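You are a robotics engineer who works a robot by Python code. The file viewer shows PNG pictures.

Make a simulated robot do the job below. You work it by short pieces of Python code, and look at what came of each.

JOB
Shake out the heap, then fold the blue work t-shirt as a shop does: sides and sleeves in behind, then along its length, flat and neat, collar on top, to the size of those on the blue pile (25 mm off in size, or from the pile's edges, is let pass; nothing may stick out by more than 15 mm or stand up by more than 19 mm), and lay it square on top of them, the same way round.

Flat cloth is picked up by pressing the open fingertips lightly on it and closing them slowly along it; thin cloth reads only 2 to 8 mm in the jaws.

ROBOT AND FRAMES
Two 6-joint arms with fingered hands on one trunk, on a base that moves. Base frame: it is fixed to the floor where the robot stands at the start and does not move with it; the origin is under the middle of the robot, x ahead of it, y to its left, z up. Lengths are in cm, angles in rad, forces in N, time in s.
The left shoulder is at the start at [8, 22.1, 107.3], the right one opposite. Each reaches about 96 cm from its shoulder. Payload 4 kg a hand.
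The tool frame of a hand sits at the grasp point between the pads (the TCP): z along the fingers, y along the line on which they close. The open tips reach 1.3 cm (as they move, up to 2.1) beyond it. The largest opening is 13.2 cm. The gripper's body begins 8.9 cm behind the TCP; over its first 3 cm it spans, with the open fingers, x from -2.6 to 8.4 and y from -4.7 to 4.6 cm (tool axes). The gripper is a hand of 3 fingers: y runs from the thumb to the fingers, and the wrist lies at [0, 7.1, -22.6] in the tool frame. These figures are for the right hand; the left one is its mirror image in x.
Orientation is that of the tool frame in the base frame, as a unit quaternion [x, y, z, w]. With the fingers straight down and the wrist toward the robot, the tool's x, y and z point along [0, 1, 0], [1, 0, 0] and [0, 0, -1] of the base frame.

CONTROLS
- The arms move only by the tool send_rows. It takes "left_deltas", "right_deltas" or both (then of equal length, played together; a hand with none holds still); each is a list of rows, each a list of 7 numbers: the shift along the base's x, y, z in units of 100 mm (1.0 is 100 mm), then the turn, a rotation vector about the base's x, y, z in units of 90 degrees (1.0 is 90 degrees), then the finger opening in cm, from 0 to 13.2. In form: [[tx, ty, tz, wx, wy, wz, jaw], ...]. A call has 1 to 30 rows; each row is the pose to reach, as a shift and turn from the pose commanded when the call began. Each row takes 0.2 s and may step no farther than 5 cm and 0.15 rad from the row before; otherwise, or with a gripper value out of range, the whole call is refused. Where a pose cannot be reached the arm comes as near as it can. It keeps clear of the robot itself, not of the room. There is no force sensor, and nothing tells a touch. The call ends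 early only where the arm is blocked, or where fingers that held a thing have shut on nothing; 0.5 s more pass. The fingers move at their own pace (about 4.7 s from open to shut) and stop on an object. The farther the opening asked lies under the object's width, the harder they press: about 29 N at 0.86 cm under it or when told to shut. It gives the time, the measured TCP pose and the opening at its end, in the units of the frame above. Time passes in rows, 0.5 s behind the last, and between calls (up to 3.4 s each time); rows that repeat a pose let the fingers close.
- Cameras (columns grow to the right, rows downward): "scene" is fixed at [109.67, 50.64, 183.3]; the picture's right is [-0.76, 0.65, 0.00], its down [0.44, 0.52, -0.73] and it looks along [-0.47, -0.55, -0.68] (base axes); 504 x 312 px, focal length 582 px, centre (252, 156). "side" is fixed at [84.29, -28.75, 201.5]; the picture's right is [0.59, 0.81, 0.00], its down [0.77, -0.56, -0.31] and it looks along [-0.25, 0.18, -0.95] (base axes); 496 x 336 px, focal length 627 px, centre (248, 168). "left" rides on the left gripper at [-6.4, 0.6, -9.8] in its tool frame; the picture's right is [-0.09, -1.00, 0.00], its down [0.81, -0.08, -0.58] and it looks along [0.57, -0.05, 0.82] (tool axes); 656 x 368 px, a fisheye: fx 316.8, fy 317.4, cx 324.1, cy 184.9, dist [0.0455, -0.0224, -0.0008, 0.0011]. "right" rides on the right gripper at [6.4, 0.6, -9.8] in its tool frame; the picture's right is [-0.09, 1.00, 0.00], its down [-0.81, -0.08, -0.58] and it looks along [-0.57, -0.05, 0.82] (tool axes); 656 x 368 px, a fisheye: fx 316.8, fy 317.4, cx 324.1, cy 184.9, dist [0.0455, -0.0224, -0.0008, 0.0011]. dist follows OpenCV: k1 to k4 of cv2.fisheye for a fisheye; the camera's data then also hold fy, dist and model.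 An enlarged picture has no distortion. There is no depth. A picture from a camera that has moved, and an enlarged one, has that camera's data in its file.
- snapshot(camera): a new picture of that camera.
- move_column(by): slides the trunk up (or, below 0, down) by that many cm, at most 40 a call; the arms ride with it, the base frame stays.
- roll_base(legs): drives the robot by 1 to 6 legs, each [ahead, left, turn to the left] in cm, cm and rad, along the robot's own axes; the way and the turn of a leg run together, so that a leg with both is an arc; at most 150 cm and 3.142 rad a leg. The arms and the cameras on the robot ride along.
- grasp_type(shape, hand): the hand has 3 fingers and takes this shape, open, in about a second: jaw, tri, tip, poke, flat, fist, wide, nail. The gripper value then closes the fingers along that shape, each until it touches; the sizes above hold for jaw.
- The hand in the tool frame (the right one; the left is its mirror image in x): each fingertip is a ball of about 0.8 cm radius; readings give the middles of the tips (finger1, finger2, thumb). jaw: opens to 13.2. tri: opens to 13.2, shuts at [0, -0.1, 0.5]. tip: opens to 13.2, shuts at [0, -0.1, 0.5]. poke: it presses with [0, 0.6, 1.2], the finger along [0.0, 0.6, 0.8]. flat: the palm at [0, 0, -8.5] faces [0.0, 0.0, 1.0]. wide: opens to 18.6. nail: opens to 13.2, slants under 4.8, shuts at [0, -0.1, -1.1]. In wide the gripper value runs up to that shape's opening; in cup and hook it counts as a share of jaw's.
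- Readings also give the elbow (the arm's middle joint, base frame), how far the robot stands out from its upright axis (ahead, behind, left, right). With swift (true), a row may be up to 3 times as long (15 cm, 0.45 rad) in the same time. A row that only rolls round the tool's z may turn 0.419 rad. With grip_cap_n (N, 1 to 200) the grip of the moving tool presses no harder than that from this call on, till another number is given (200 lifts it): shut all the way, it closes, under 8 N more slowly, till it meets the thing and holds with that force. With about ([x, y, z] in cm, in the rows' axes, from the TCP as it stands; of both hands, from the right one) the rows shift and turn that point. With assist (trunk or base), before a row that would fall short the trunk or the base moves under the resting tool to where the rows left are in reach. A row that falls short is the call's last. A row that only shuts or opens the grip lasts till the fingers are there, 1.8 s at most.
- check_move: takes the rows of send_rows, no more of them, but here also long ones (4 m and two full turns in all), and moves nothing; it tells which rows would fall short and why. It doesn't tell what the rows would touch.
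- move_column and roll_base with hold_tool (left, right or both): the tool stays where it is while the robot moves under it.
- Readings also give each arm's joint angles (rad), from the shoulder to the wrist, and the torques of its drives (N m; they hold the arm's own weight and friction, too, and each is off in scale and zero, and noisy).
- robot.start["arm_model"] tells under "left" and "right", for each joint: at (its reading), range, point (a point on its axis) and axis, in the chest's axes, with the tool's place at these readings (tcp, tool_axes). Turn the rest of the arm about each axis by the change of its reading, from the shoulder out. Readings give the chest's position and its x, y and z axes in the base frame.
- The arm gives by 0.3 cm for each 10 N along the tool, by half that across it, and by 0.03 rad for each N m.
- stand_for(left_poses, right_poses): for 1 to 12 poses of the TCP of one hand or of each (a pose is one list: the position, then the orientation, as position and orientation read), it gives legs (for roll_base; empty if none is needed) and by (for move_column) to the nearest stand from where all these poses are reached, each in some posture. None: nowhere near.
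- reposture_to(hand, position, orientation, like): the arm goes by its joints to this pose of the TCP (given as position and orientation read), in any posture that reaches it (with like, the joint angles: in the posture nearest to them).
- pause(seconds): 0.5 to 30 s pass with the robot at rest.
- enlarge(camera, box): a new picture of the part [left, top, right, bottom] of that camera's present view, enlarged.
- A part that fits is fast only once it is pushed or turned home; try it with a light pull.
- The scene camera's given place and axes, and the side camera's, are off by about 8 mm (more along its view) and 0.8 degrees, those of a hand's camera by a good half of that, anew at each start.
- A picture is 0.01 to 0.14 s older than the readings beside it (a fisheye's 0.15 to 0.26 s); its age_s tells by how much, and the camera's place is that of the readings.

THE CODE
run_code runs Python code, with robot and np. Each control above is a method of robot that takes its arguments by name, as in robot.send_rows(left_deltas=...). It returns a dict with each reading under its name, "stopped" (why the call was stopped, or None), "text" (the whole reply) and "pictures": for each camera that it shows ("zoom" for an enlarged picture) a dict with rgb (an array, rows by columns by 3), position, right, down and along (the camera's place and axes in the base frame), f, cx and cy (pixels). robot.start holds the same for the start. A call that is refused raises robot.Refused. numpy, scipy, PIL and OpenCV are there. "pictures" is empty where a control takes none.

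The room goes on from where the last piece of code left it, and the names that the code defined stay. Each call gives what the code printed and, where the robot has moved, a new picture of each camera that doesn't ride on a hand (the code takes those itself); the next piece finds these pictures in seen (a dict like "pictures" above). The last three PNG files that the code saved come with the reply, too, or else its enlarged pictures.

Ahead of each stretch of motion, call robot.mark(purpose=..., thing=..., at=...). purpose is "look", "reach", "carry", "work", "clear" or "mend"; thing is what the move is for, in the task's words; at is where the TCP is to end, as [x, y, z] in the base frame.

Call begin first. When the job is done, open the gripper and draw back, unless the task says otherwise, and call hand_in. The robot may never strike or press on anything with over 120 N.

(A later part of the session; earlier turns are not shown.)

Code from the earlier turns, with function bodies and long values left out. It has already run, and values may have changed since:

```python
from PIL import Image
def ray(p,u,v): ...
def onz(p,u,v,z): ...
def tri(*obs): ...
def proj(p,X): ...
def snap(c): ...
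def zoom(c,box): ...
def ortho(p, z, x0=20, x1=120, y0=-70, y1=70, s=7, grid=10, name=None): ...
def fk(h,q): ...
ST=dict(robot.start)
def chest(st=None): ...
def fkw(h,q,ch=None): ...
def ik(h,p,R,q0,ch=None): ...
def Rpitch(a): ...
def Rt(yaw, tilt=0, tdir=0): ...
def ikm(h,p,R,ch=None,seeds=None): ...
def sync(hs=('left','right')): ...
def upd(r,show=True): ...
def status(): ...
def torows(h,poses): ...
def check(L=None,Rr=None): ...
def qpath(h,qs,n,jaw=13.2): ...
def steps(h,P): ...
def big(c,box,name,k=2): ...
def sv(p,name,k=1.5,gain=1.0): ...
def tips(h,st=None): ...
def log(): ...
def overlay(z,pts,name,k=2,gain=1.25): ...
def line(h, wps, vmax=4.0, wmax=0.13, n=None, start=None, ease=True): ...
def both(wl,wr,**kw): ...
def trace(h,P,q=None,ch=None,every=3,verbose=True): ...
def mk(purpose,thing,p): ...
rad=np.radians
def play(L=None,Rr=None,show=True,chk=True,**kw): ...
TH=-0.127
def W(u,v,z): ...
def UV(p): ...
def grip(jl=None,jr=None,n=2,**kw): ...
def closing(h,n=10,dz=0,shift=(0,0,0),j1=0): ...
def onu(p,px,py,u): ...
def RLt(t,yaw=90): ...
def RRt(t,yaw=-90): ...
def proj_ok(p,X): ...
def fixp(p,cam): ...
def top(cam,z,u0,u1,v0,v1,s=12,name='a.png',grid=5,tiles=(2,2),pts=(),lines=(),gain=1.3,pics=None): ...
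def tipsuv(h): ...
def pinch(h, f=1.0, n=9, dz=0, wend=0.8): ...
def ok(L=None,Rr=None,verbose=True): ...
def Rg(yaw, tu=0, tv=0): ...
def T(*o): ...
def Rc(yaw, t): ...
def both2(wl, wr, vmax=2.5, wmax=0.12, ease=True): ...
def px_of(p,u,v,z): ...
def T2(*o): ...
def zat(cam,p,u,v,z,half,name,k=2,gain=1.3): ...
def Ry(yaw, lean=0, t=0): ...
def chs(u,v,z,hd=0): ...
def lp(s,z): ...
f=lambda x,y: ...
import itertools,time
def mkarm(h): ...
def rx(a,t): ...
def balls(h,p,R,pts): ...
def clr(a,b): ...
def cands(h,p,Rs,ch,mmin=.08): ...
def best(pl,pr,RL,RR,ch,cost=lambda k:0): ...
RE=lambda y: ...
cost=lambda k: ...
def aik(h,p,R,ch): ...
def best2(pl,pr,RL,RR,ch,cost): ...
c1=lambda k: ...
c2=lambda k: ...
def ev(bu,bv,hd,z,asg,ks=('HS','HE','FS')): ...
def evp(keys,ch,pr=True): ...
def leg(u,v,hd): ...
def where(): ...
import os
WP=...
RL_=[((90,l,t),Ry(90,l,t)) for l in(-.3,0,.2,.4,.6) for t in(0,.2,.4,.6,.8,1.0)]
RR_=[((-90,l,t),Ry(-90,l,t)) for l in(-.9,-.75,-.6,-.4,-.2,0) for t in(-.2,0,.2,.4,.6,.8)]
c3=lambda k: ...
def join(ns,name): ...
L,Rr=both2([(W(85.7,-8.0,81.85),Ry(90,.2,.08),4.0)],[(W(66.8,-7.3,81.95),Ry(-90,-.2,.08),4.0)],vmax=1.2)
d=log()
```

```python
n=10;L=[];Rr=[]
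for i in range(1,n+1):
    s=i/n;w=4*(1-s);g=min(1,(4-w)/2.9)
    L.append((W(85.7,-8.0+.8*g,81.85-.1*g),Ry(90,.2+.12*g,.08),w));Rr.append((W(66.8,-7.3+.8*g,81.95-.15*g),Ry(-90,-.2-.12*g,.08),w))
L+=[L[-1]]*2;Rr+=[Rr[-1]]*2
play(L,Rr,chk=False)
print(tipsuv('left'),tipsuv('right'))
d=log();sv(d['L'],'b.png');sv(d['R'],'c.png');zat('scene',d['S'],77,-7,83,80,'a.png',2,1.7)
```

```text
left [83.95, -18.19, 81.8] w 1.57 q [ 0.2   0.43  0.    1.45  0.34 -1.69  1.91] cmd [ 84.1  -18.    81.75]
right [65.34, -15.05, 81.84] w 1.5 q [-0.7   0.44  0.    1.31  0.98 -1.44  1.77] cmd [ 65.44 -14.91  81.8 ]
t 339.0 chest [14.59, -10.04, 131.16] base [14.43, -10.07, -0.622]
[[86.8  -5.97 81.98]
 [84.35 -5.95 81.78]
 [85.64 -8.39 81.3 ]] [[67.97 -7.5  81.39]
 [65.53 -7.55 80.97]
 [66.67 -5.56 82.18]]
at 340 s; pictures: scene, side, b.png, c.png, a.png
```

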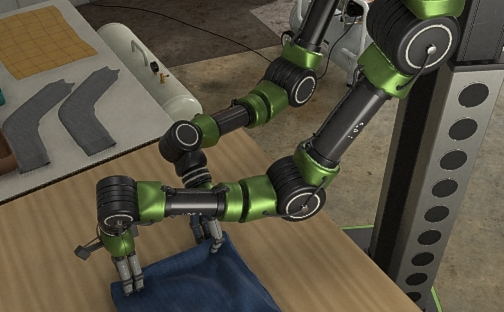

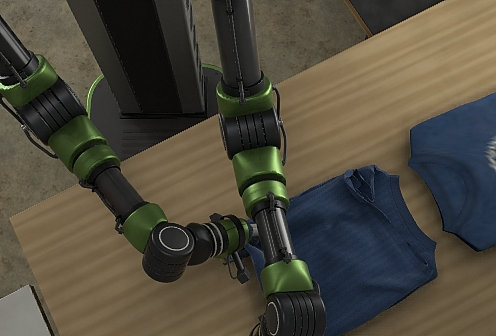

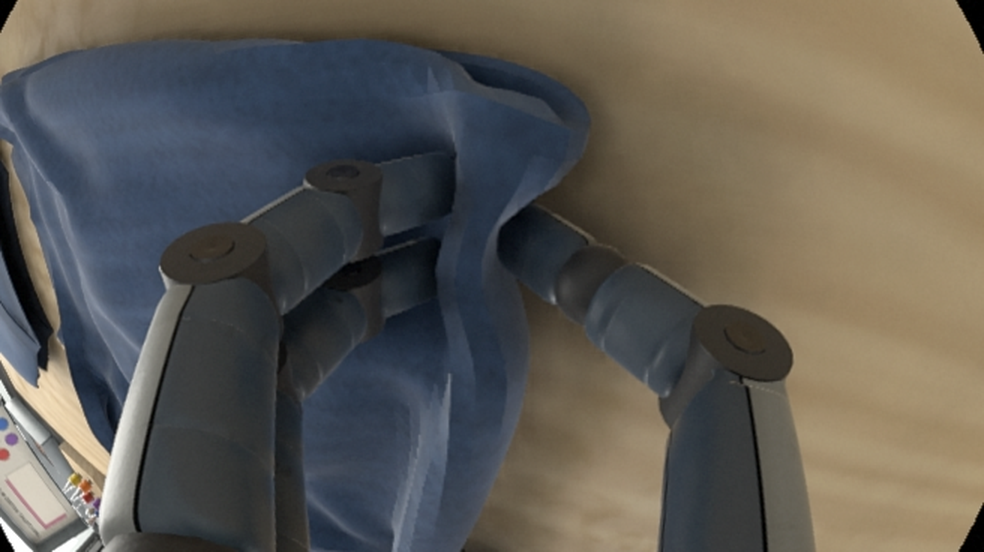

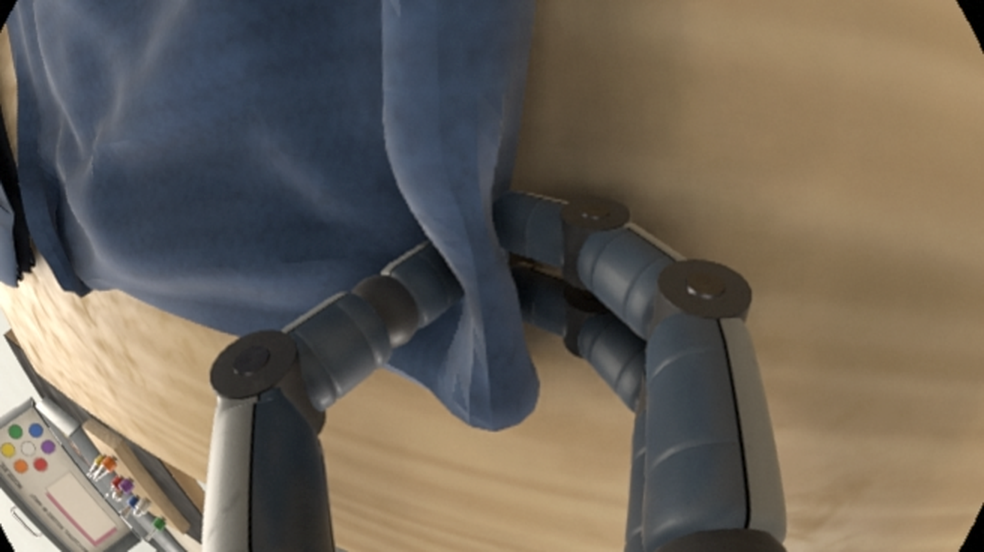

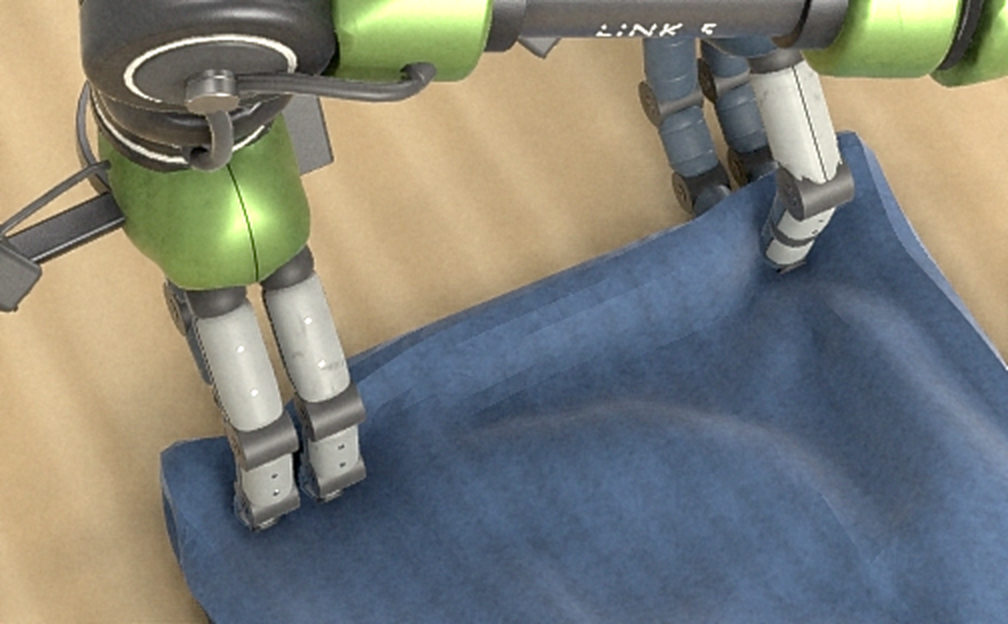

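```python
kL=(W(85.7,0.3,90.5),Ry(90,.12,.22));kR=(W(66.8,1.0,90.5),Ry(-90,-.3,.25))
for s in np.linspace(0,1,5):
    print(evp([(kL,kR)],chs(15.6+6.4*s,-8.2+22.2*s,131+0*s,-28.4+38.4*s)),end=' ')
print(evp([(kL,kR)],chs(22,14,136,10)))
mk('carry','folded blue work t-shirt onto the blue pile',W(88.1,61.7,87))
L,Rr=both2([(W(85.7,-5.6,84.6),Ry(90,.28,.12),0),(kL[0],kL[1],0)],[(W(66.8,-4.9,84.6),Ry(-90,-.32,.13),0),(kR[0],kR[1],0)],vmax=2)
play(L,Rr)
d=log();sv(d['L'],'b.png');sv(d['R'],'c.png');zat('scene',d['S'],77,0,86,90,'a.png',2,1.7)
```

```text
['m0.16/0.65 c0.5 e97/99'] ['m0.26/0.54 c3.4 e98/96'] ['m0.37/0.43 c5.5 e100/94'] ['m0.49/0.31 c5.5 e103/93'] ['m0.64/0.13 c5.5 e107/93'] ['m0.76/0.21 c5.5 e112/98']
Traceback (most recent call last):
  File "code134", line 7, in <module>
    play(L,Rr)
    ~~~~^^^^^^
  File "code19", line 10, in play
    if 'fall short' in r['text']: raise RuntimeError('CHECK n=%d: '%n+r['text'][:700])
                                  ^^^^^^^^^^^^^^^^^^^^^^^^^^^^^^^^^^^^^^^^^^^^^^^^^^^^
RuntimeError: CHECK n=10: right hand would fall short: row 6, 7, 8, 9, 10 (row 6: the arm would meet the other arm; short by 1.0 cm and 0.017 rad; the last pose is in reach with the trunk moved by -15.0 cm; with assist the robot looks for a place from which the rows are in reach)
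left fingertips at the last pose, as now bent (base frame): [[86.3, -9.4, 90.5], [84.0, -9.1, 90.0], [84.9, -11.8, 90.1]]
right fingertips at the last pose, as now bent (base frame): [[67.5, -8.6, 90.2], [65.2, -8.3, 89.5], [66.4, -6.5, 90.7]]
at 340 s; pictures: scene, side
```

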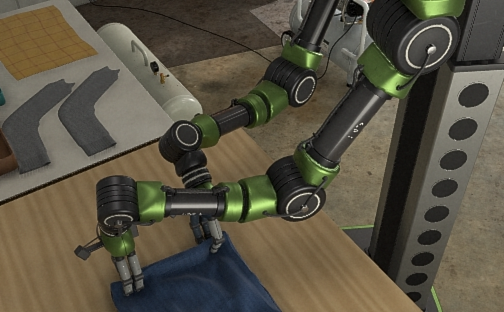

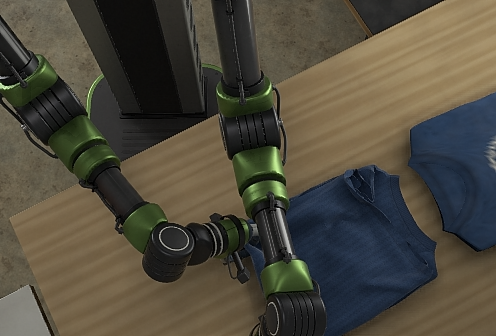

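```python
chsP=[chs(15.6+6.4*s,-8.2+22.2*s,131.2,-28.4+38.4*s) for s in np.linspace(0,1,5)]+[chs(22,14,136,10)]
pl,pr=W(85.7,0.3,90.5),W(66.8,1.0,90.5);res=[]
for l1,t1,l2,t2 in itertools.product((-.1,0,.1),(.1,.2,.3),(-.3,-.4,-.5),(.25,.35,.45)):
    m=9;c=9
    for ch in chsP:
        a=aik('left',pl,Ry(90,l1,t1),ch);b=aik('right',pr,Ry(-90,l2,t2),ch)
        if a is None or b is None:m=-1;break
        m=min(m,a[2],b[2]);c=min(c,clr(balls('left',pl,Ry(90,l1,t1),a[1]),balls('right',pr,Ry(-90,l2,t2),b[1])))
    res.append((round(min(m*25,c),2),round(m,2),round(c,1),l1,t1,l2,t2))
res.sort(reverse=True);print(res[:6])
_,_,_,l1,t1,l2,t2=res[0]
L,Rr=both2([(W(85.7,-5.6,84.6),Ry(90,.2,.14),0),(pl,Ry(90,l1,t1),0)],[(W(66.8,-4.9,84.6),Ry(-90,-.35,.2),0),(pr,Ry(-90,l2,t2),0)],vmax=2)
print(evp([((a[0],a[1]),(b[0],b[1])) for a,b in list(zip(L,Rr))[::2]],chest()))
play(L,Rr)
d=log();sv(d['L'],'b.png');sv(d['R'],'c.png');zat('scene',d['S'],77,0,86,90,'a.png',2,1.7)
```

```text
[(np.float64(4.51), np.float64(0.23), np.float64(4.5), -0.1, 0.3, -0.5, 0.45), (np.float64(4.45), np.float64(0.18), np.float64(4.6), -0.1, 0.3, -0.5, 0.35), (np.float64(4.32), np.float64(0.18), np.float64(4.3), -0.1, 0.2, -0.5, 0.35), (np.float64(4.11), np.float64(0.19), np.float64(4.1), -0.1, 0.2, -0.5, 0.45), (np.float64(4.09), np.float64(0.19), np.float64(4.1), -0.1, 0.3, -0.4, 0.35), (np.float64(4.04), np.float64(0.24), np.float64(4.0), -0.1, 0.3, -0.4, 0.45)]
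['m0.32/0.58 c3.5 e98/98', 'm0.29/0.62 c3.6 e97/98', 'm0.27/0.68 c4.2 e97/97', 'm0.26/0.75 c4.9 e96/97', 'm0.25/0.82 c4.6 e96/96']
left [84.87, -10.68, 90.42] w 1.34 q [ 0.53  0.3   0.    1.82  0.83 -1.76  1.74] cmd [ 85.05 -10.56  90.5 ]
right [66.31, -7.5, 90.45] w 1.44 q [-0.82  0.31  0.    1.62  1.04 -1.17  1.68] cmd [66.39 -7.47 90.5 ]
t 346.1 chest [14.64, -9.95, 131.16] base [14.43, -10.07, -0.622]
at 346 s; pictures: scene, side, b.png, c.png, a.png
```

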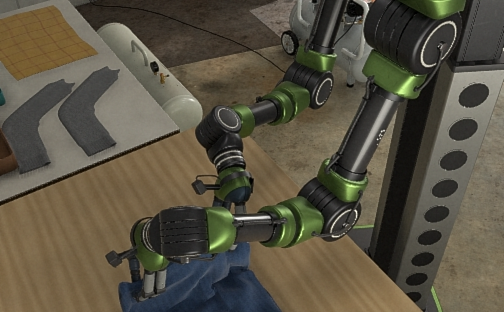

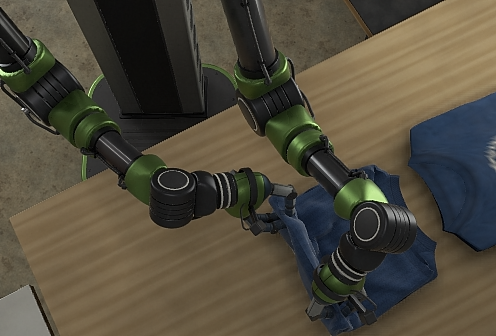

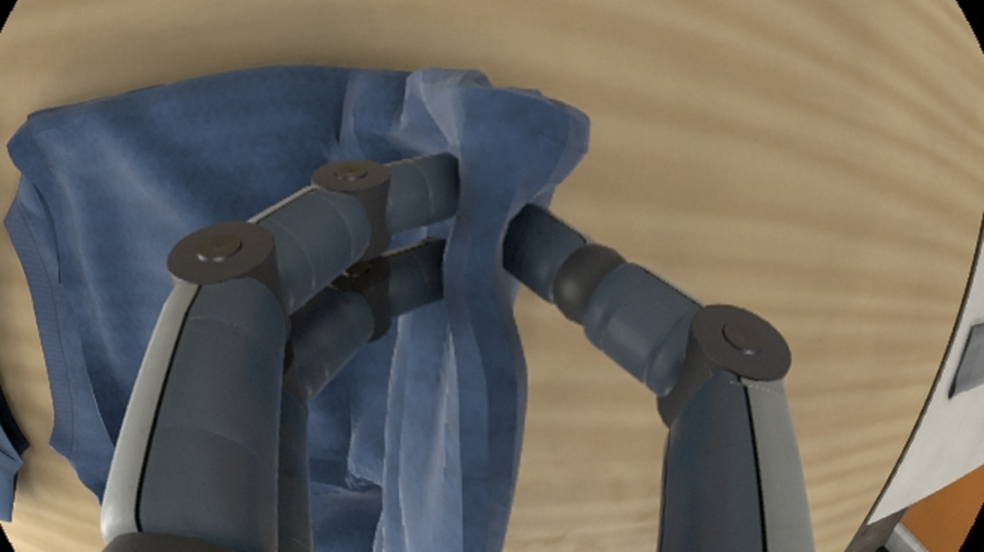

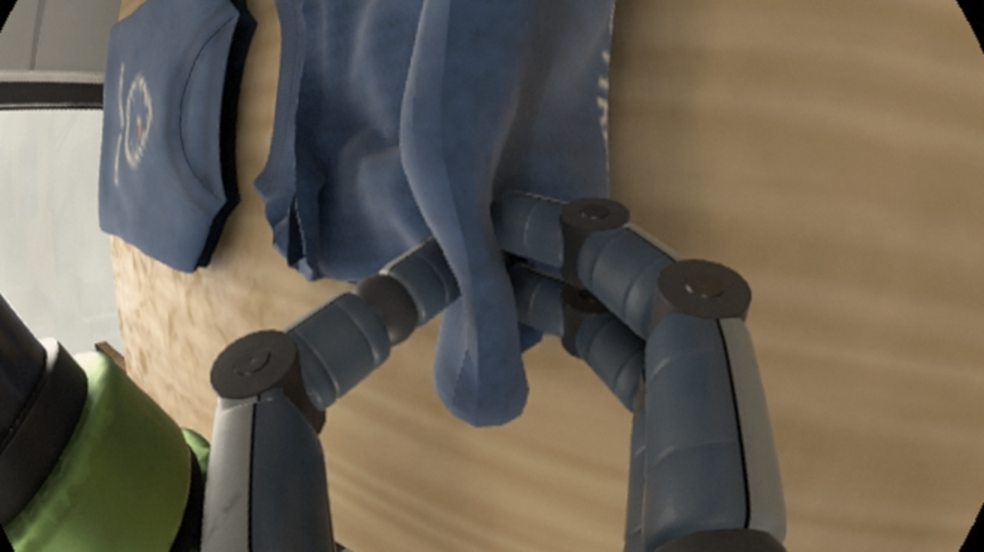

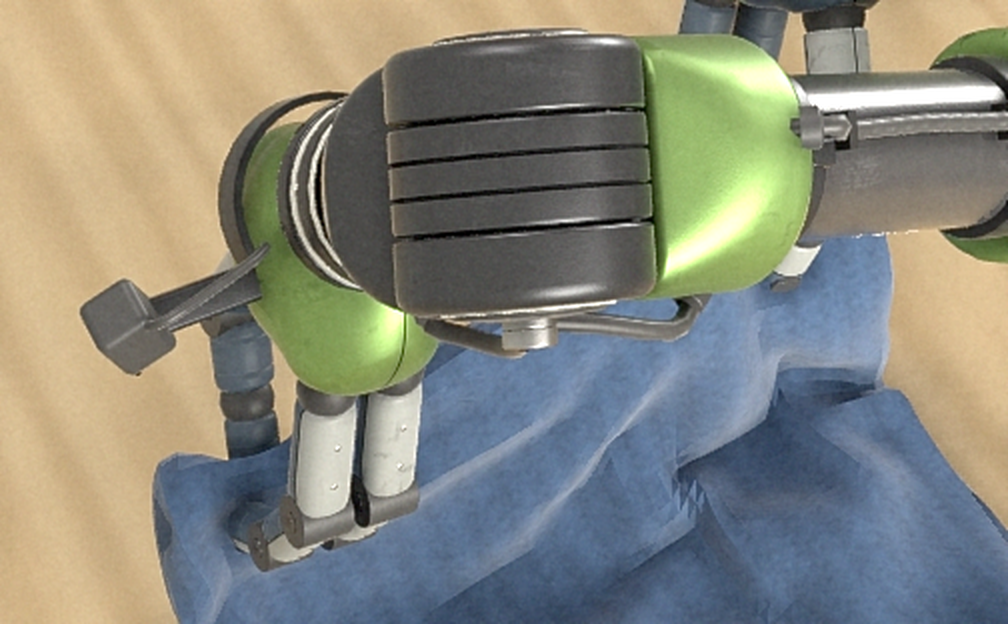

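```python
r=robot.snapshot(camera='side');print(r['text'][:200])
where();status()
d=log()
top('right',84.3,55,100,22,72,s=18,name='a.png',pics=[d['R'],zoom('right',[40,0,220,200])],gain=1.3)
top('side',84.0,55,100,20,72,s=18,name='b.png')
```

```text
taken
base [15.6 -8.2] -28.4 chest z 131.16 L [85.5  0.2 90.4] R [66.7  1.  90.4]
left [84.87, -10.68, 90.42] w 1.34 q [ 0.53  0.3   0.    1.82  0.83 -1.76  1.74] cmd [ 85.05 -10.56  90.5 ]
right [66.31, -7.5, 90.45] w 1.44 q [-0.82  0.31  0.    1.62  1.04 -1.17  1.68] cmd [66.39 -7.47 90.5 ]
t 346.1 chest [14.64, -9.95, 131.16] base [14.43, -10.07, -0.622]
at 346 s; pictures: a.png, b.png
```

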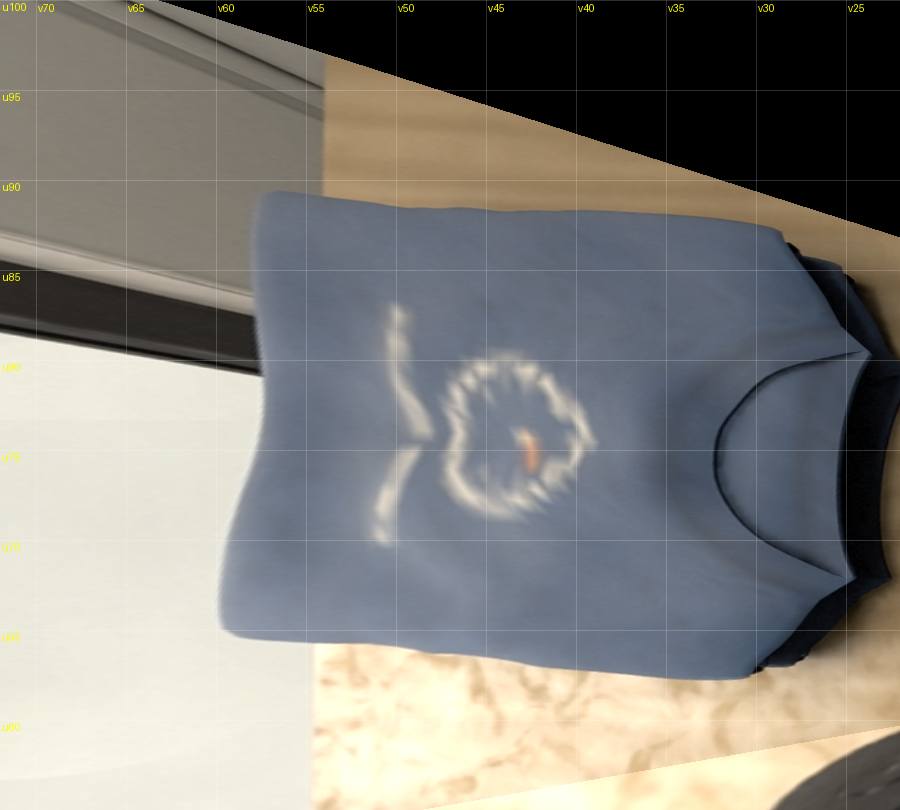

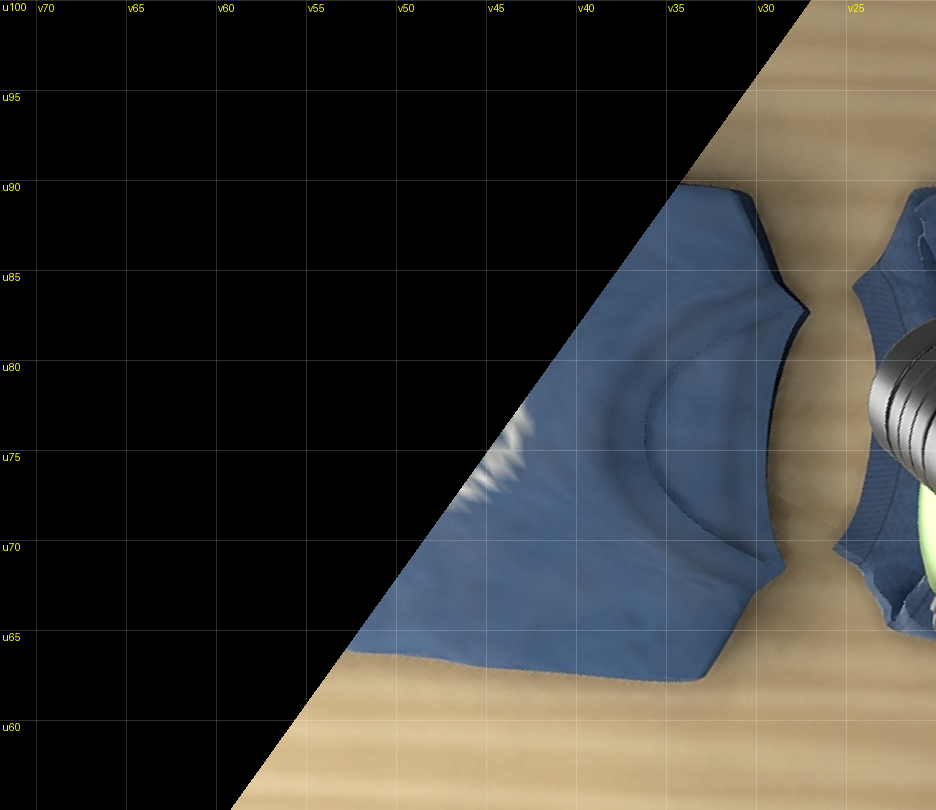

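```python
def tro(*obs):
    # obs: (pic,cam,(u,v,z) as read in an ortho)
    A=np.zeros((3,3));b=np.zeros(3);rs=[]
    for p,c,q in obs:
        o=np.array(fixp(p,c)['position'],float);dd=W(*q)-o;dd/=np.linalg.norm(dd);M=np.eye(3)-np.outer(dd,dd);A+=M;b+=M@o;rs.append((o,M))
    x=np.linalg.solve(A,b);return UV(x).round(1),[round(float(np.linalg.norm(M@(x-o))),2) for o,M in rs]
for n,a,b in[('far neck',(80.5,23.7),(82.8,27.4)),('near neck',(68,24.5),(68.4,28.4)),('far shoulder',(87.1,28.6),(89.3,31.2)),('near shoulder',(62.5,30.2),(62.4,32.9)),('collar front',(74.7,32.3),(75.8,36.2))]:
    print(n,tro((d['R'],'right',(*a,84.3)),(d['D'],'side',(*b,84))))
print(UV(np.array(d['R']['position'])))
top('right',82.8,55,100,22,72,s=18,name='a.png',pics=[d['R'],zoom('right',[40,0,220,200])],gain=1.3);
```

```text
far neck (array([82.6, 28.4, 81.6]), [0.13, 0.13])
near neck (array([68. , 29.3, 81.6]), [0.05, 0.05])
far shoulder (array([89.2, 31.9, 82.6]), [0.2, 0.2])
near shoulder (array([62. , 33.4, 82.8]), [0.1, 0.1])
collar front (array([75.6, 37. , 82.2]), [0.07, 0.07])
[ 68.55  -4.89 100.52]
at 346 s; pictures: a.png
```

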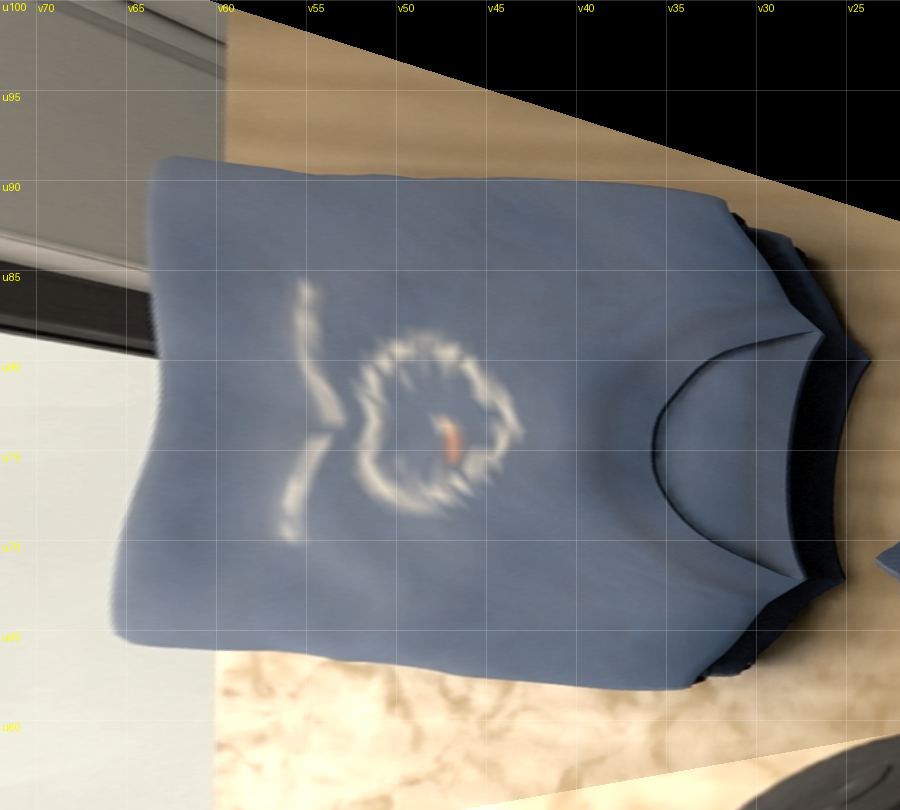

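```python
mk('carry','folded blue work t-shirt onto the blue pile',W(88.0,61.7,86))
lg=leg(22,14,10);print(lg)
r=robot.roll_base(legs=[lg],hold_tool='both');upd(r,False);sync();where();print(r['text'][:300])
status()
d=log();sv(d['L'],'b.png');sv(d['R'],'c.png')
```

```text
[2.8456993855403305, 23.333547307522476, 0.669532925199433]
base [21.5 14.6] 11.4 chest z 131.16 L [85.6  1.7 90.4] R [66.7  2.1 90.4]
t: 352.4
left_position: [85.15, -9.16, 90.43]
left_orientation: [0.051, 0.986, -0.056, 0.145]
left_grip_width: 1.34
left_shape: jaw
left_fingertips: [[-1.12, 1.17, 0.38], [1.23, 1.21, 0.36], [-0.04, -1.09, 0.17]]
left_joint angles: [-0.663, 0.672, 0.0, 1.218, 0.583, -1.278, 1.958]
left_joint torques
left [85.15, -9.16, 90.43] w 1.34 q [-0.66  0.67  0.    1.22  0.58 -1.28  1.96] cmd [85.15 -9.16 90.43]
right [66.46, -6.35, 90.45] w 1.43 q [ 0.55 -0.27  0.    2.28  1.34 -1.8   1.51] cmd [66.46 -6.35 90.45]
t 352.4 chest [23.51, 11.6, 131.16] base [23.15, 11.78, 0.072]
at 353 s; pictures: scene, side, b.png, c.png
```

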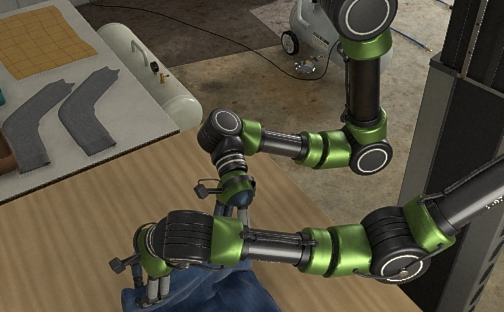

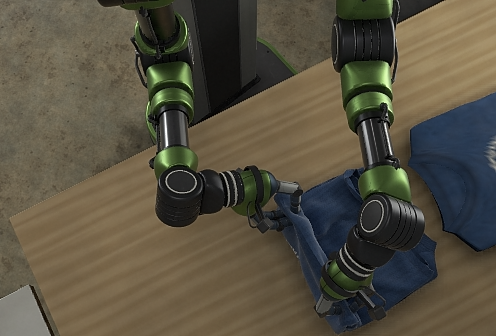

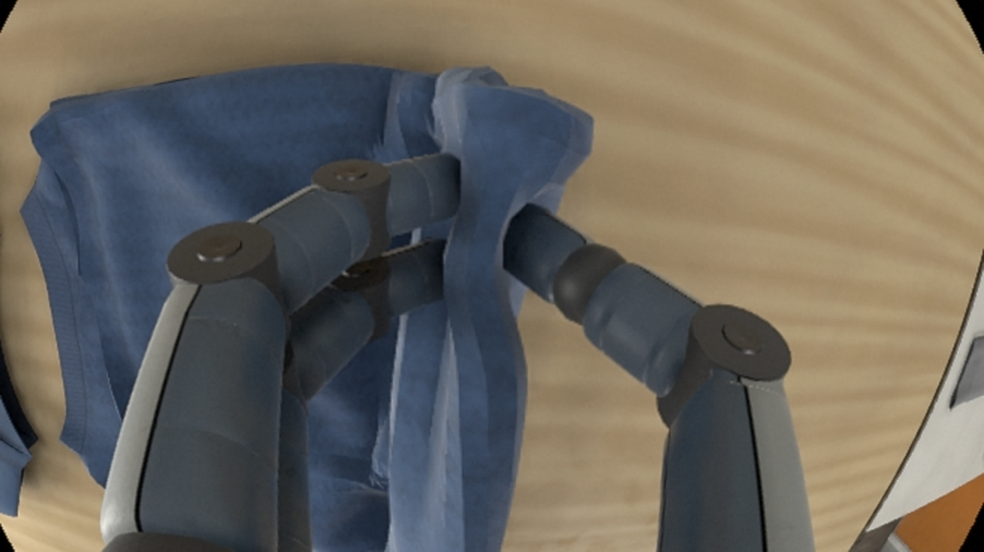

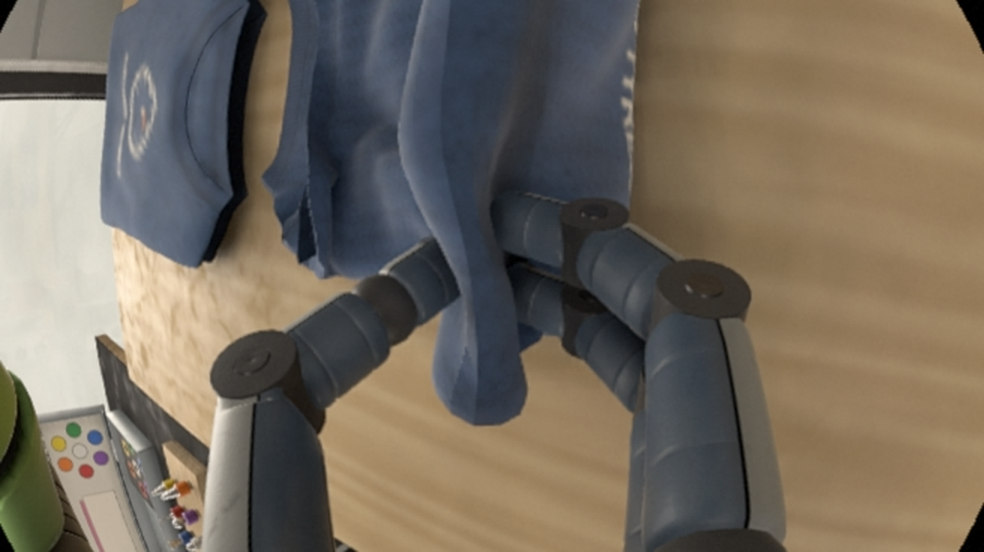

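```python
def pair(um,vm,z,rot=0,half=9.45):
    a=rad(rot);e=np.array([np.cos(a),np.sin(a)])*half
    return W(um+e[0],vm+e[1],z),W(um-e[0],vm-e[1],z)
FP=[(75.8,12,101,-1.5,(90,-.1,.25),(-90,-.45,.25)),
    (75.2,21.5,110.5,-2,(90,-.2,.3),(-90,-.45,.12)),
    (74.9,27,114.2,-3,(89,-.3,.35),(-91,-.5,.05)),
    (75.2,32.5,113.8,-4,(88,-.3,.42),(-92,-.6,0)),
    (75.9,39.5,107.4,-4.3,(87,-.3,.45),(-93,-.7,0)),
    (76.7,48,98.4,-4.3,(86,-.25,.42),(-94,-.72,0)),
    (77.4,55.5,90.6,-4.3,(86,-.12,.3),(-94,-.65,0.03))]
def mkpath(FP,**kw):
    wl=[];wr=[]
    for um,vm,z,rot,ol,orr in FP:
        a,b=pair(um,vm,z,rot);wl.append((a,Ry(*ol),0));wr.append((b,Ry(*orr),0))
    return both2(wl,wr,**kw)
def clothclr(L,Rr,ch):
    o=[]
    for a,b in list(zip(L,Rr))[::3]:
        s=aik('left',a[0],a[1],ch)
        if s is None:o.append(None);continue
        B=balls('left',a[0],a[1],s[1])[:14];q=UV(b[0])
        C=np.array([np.r_[W(q[0]-4.5,q[1],q[2]+1-k),1] for k in range(0,16,3)]);o.append(round(float(clr(B,C)),1))
    return o
L,Rr=mkpath(FP,vmax=4.0)
x,y,th=ST['robot x, y, heading'];bu,bv,_=UV([x,y,0]);hd=np.degrees(th-TH)
for z in(131.2,136,140):
    ch=chs(bu+.3,bv,z,hd);print(z,len(L),evp([((a[0],a[1]),(b[0],b[1])) for a,b in list(zip(L,Rr))[::3]+[(L[-1],Rr[-1])]],ch),clothclr(L,Rr,ch))
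    print('   end',evp([((pair(78,v,zz,-4.3)[0],Ry(86,l,.15)),(pair(78,v,zz,-4.3)[1],Ry(-94,l2,.05))) for v,zz,l,l2 in[(62.5,86,0,-.55),(67,86.5,.05,-.62),(67,90,0,-.66)]],ch))
print(ok(L,Rr))
```

```text
131.2 23 ['m0.70/0.23 c8.0 e104/94', 'm0.45/0.12 c7.0 e104/93', 'm0.25/0.08 c6.0 e105/94', 'm0.14/0.16 c5.4 e107/98', 'm0.11/0.23 c4.8 e106/98', 'm0.10/0.43 c4.2 e104/96', 'm0.08/0.61 c3.4 e103/96', 'm0.09/0.74 c3.2 e105/98', 'm0.10/0.76 c3.4 e106/98'] [17.5, 13.7, 9.2, 6.3, 3.8, 2.5, 4.7, 10.2]
   end ['m0.23/0.88 c5.5 e113/104', 'XL', 'XL']
136 23 ['m0.80/0.27 c8.0 e108/99', 'm0.54/0.21 c7.0 e108/98', 'm0.32/0.14 c6.0 e108/98', 'm0.19/0.18 c5.4 e109/100', 'm0.15/0.34 c5.3 e108/101', 'm0.14/0.55 c4.6 e107/100', 'm0.13/0.74 c4.8 e107/101', 'm0.16/0.90 c5.0 e110/103', 'm0.18/0.93 c5.3 e110/103'] [18.6, 15.3, 10.5, 7.0, 4.2, 4.0, 7.2, 13.3]
   end ['XL', 'XLR', 'XL']
140 23 ['m0.89/0.30 c8.0 e112/103', 'm0.61/0.30 c7.0 e111/102', 'm0.39/0.19 c6.0 e111/102', 'm0.24/0.21 c5.4 e111/103', 'm0.19/0.38 c5.3 e111/104', 'm0.18/0.63 c5.3 e110/103', 'm0.18/0.86 c6.2 e110/104', 'm0.24/1.06 c5.9 e114/107', 'm0.26/1.10 c5.8 e114/107'] [19.5, 16.7, 11.8, 7.7, 4.8, 5.6, 9.5, 15.6]
   end ['XLR', 'XLR', 'XLR']
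True
at 354 s; pictures: scene, side
```

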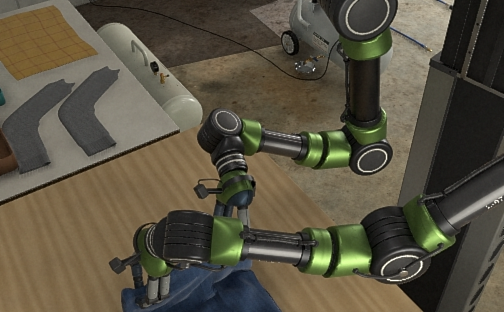

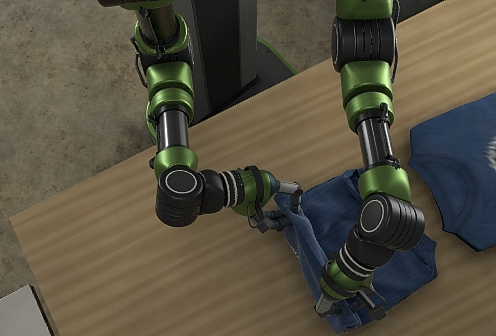

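```python
L,Rr=mkpath(FP,vmax=3.6)
print(len(L))
play(L,Rr)
d=log();sv(d['L'],'b.png');sv(d['R'],'c.png')
P=top('side',84,50,98,10,62,s=18,name='a.png')
```

```text
26
left [93.03, 43.57, 90.6] w 1.25 q [ 0.26  0.73  0.    1.12  0.91 -1.93  1.23] cmd [93.06 43.35 90.6 ]
right [74.5, 47.31, 90.58] w 1.41 q [-0.73  0.44  0.    1.41  0.89 -0.74  2.24] cmd [74.55 47.15 90.6 ]
t 359.7 chest [23.64, 11.96, 131.16] base [23.15, 11.78, 0.072]
at 360 s; pictures: scene, side, b.png, c.png, a.png
```

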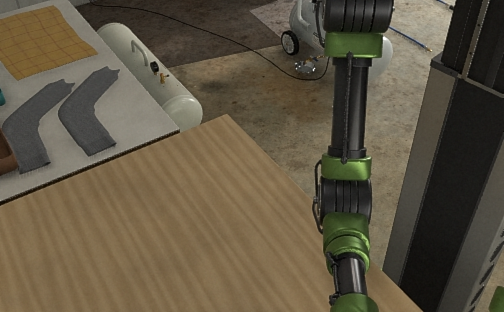

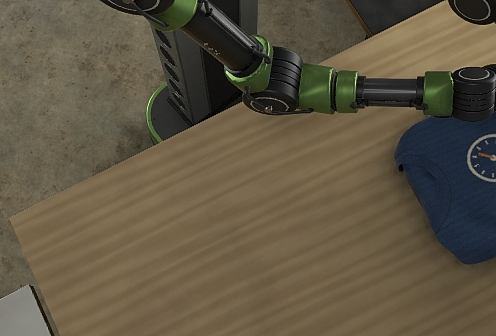

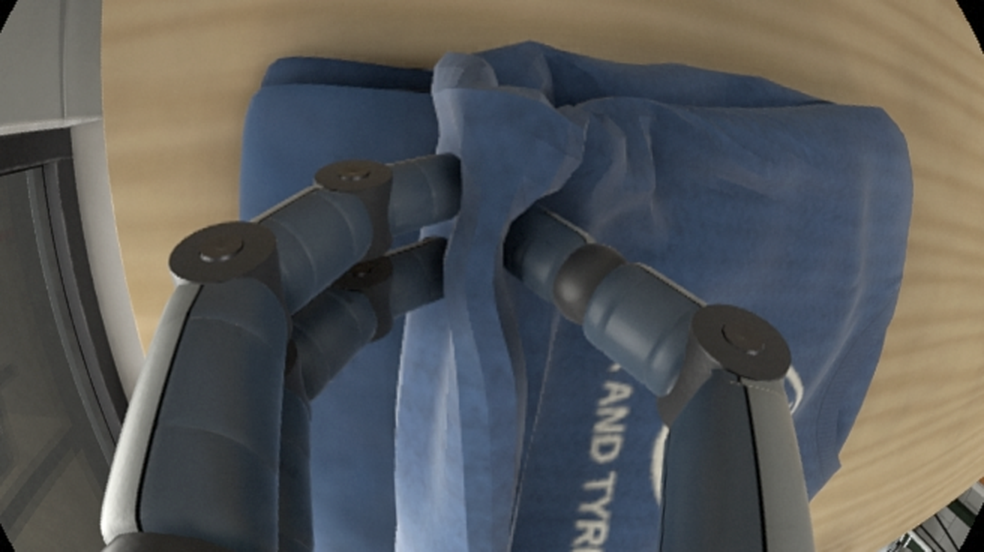

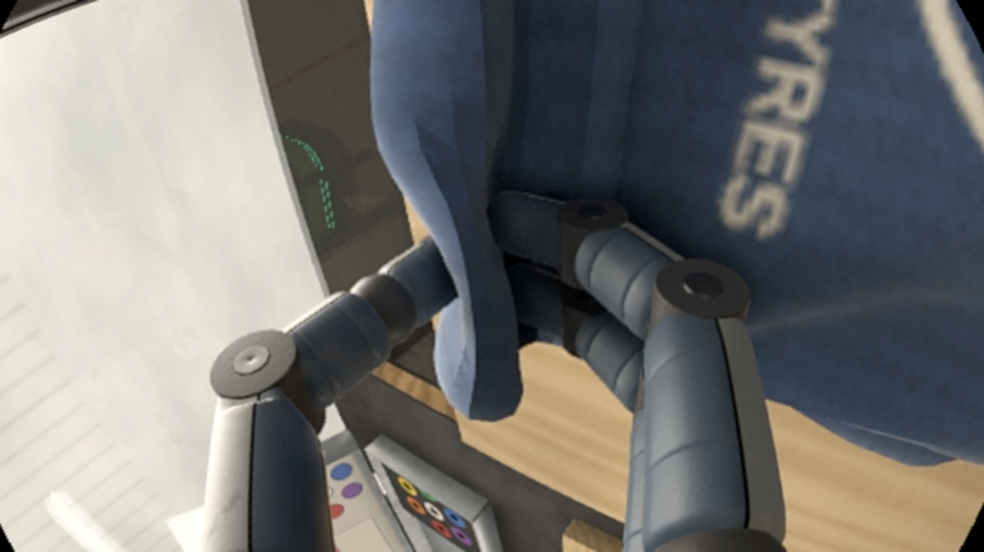

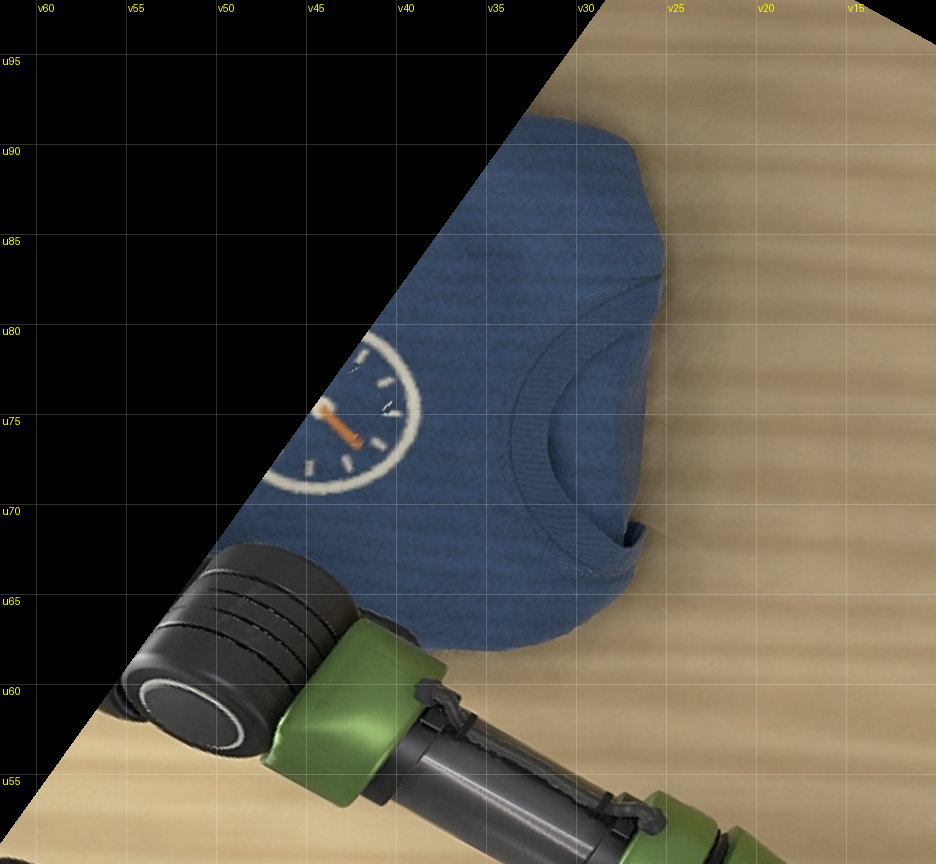

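```python
zat('side',d['D'],77,31,83,75,'a.png',2,1.7)
zl=zoom('left',[330,10,656,336]);overlay(zl,[],'b.png',1.5,1.3)
top('left',84,60,100,20,70,s=18,name='c.png',pics=[d['L']],gain=1.3);print(UV(np.array(d['L']['position'])))
```

```text
[ 90.07  56.64 101.68]
at 360 s; pictures: a.png, b.png, c.png
```

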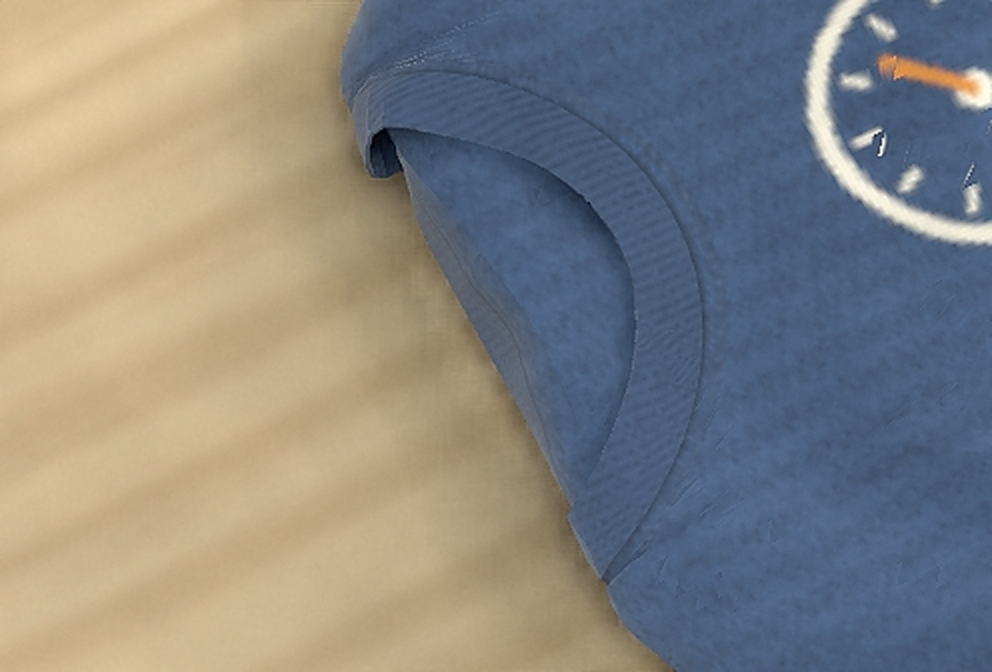

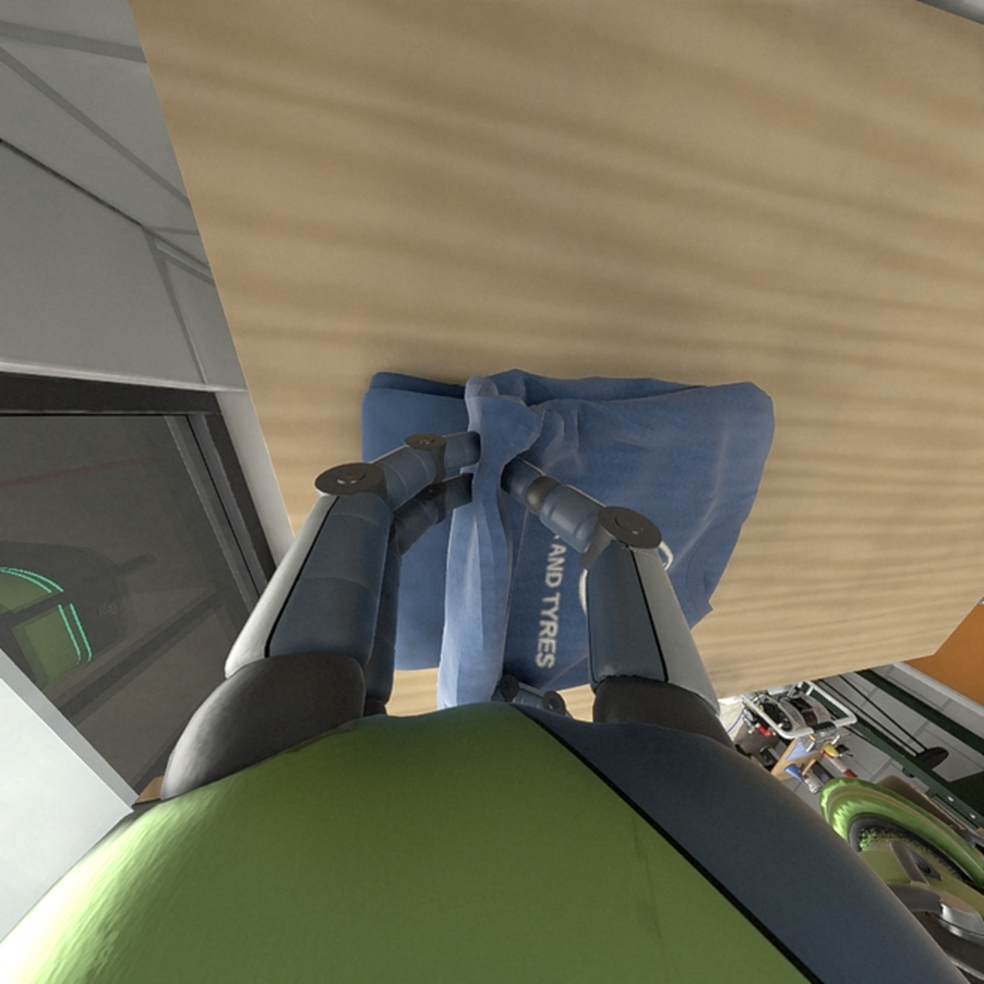

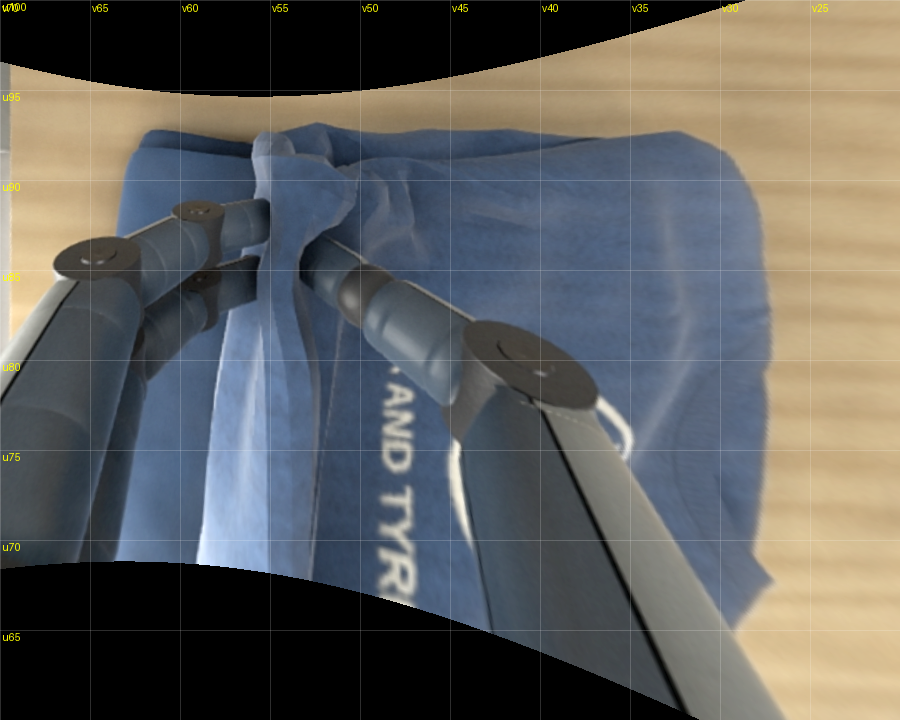

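```python
L,Rr=mkpath([(77.6,59.3,88.3,-4.3,(86,-.06,.27),(-94,-.6,.04)),(77.8,62.0,86.6,-4.3,(86,0,.24),(-94,-.56,.05))],vmax=1.4)
print(evp([((L[-1][0],L[-1][1]),(Rr[-1][0],Rr[-1][1]))],chest()))
play(L,Rr)
d=log();sv(d['L'],'b.png');sv(d['R'],'c.png')
P=top('side',84,50,98,10,62,s=18,name='a.png',lines=[[(64.3,64.3),(62,33.4),(68.1,29.2),(82.7,28.3),(89.4,31.9),(91.5,63.2)]])
```

```text
['m0.17/0.84 c3.9 e109/103']
left [94.3, 49.94, 86.63] w 1.25 q [ 0.3   0.84  0.    0.84  0.73 -1.84  1.06] cmd [94.28 49.75 86.6 ]
right [75.74, 53.65, 86.68] w 1.41 q [-0.8   0.63  0.    1.02  0.87 -0.61  2.17] cmd [75.77 53.54 86.6 ]
t 362.4 chest [23.62, 11.94, 131.16] base [23.15, 11.77, 0.072]
at 364 s; pictures: scene, side, b.png, c.png, a.png
```

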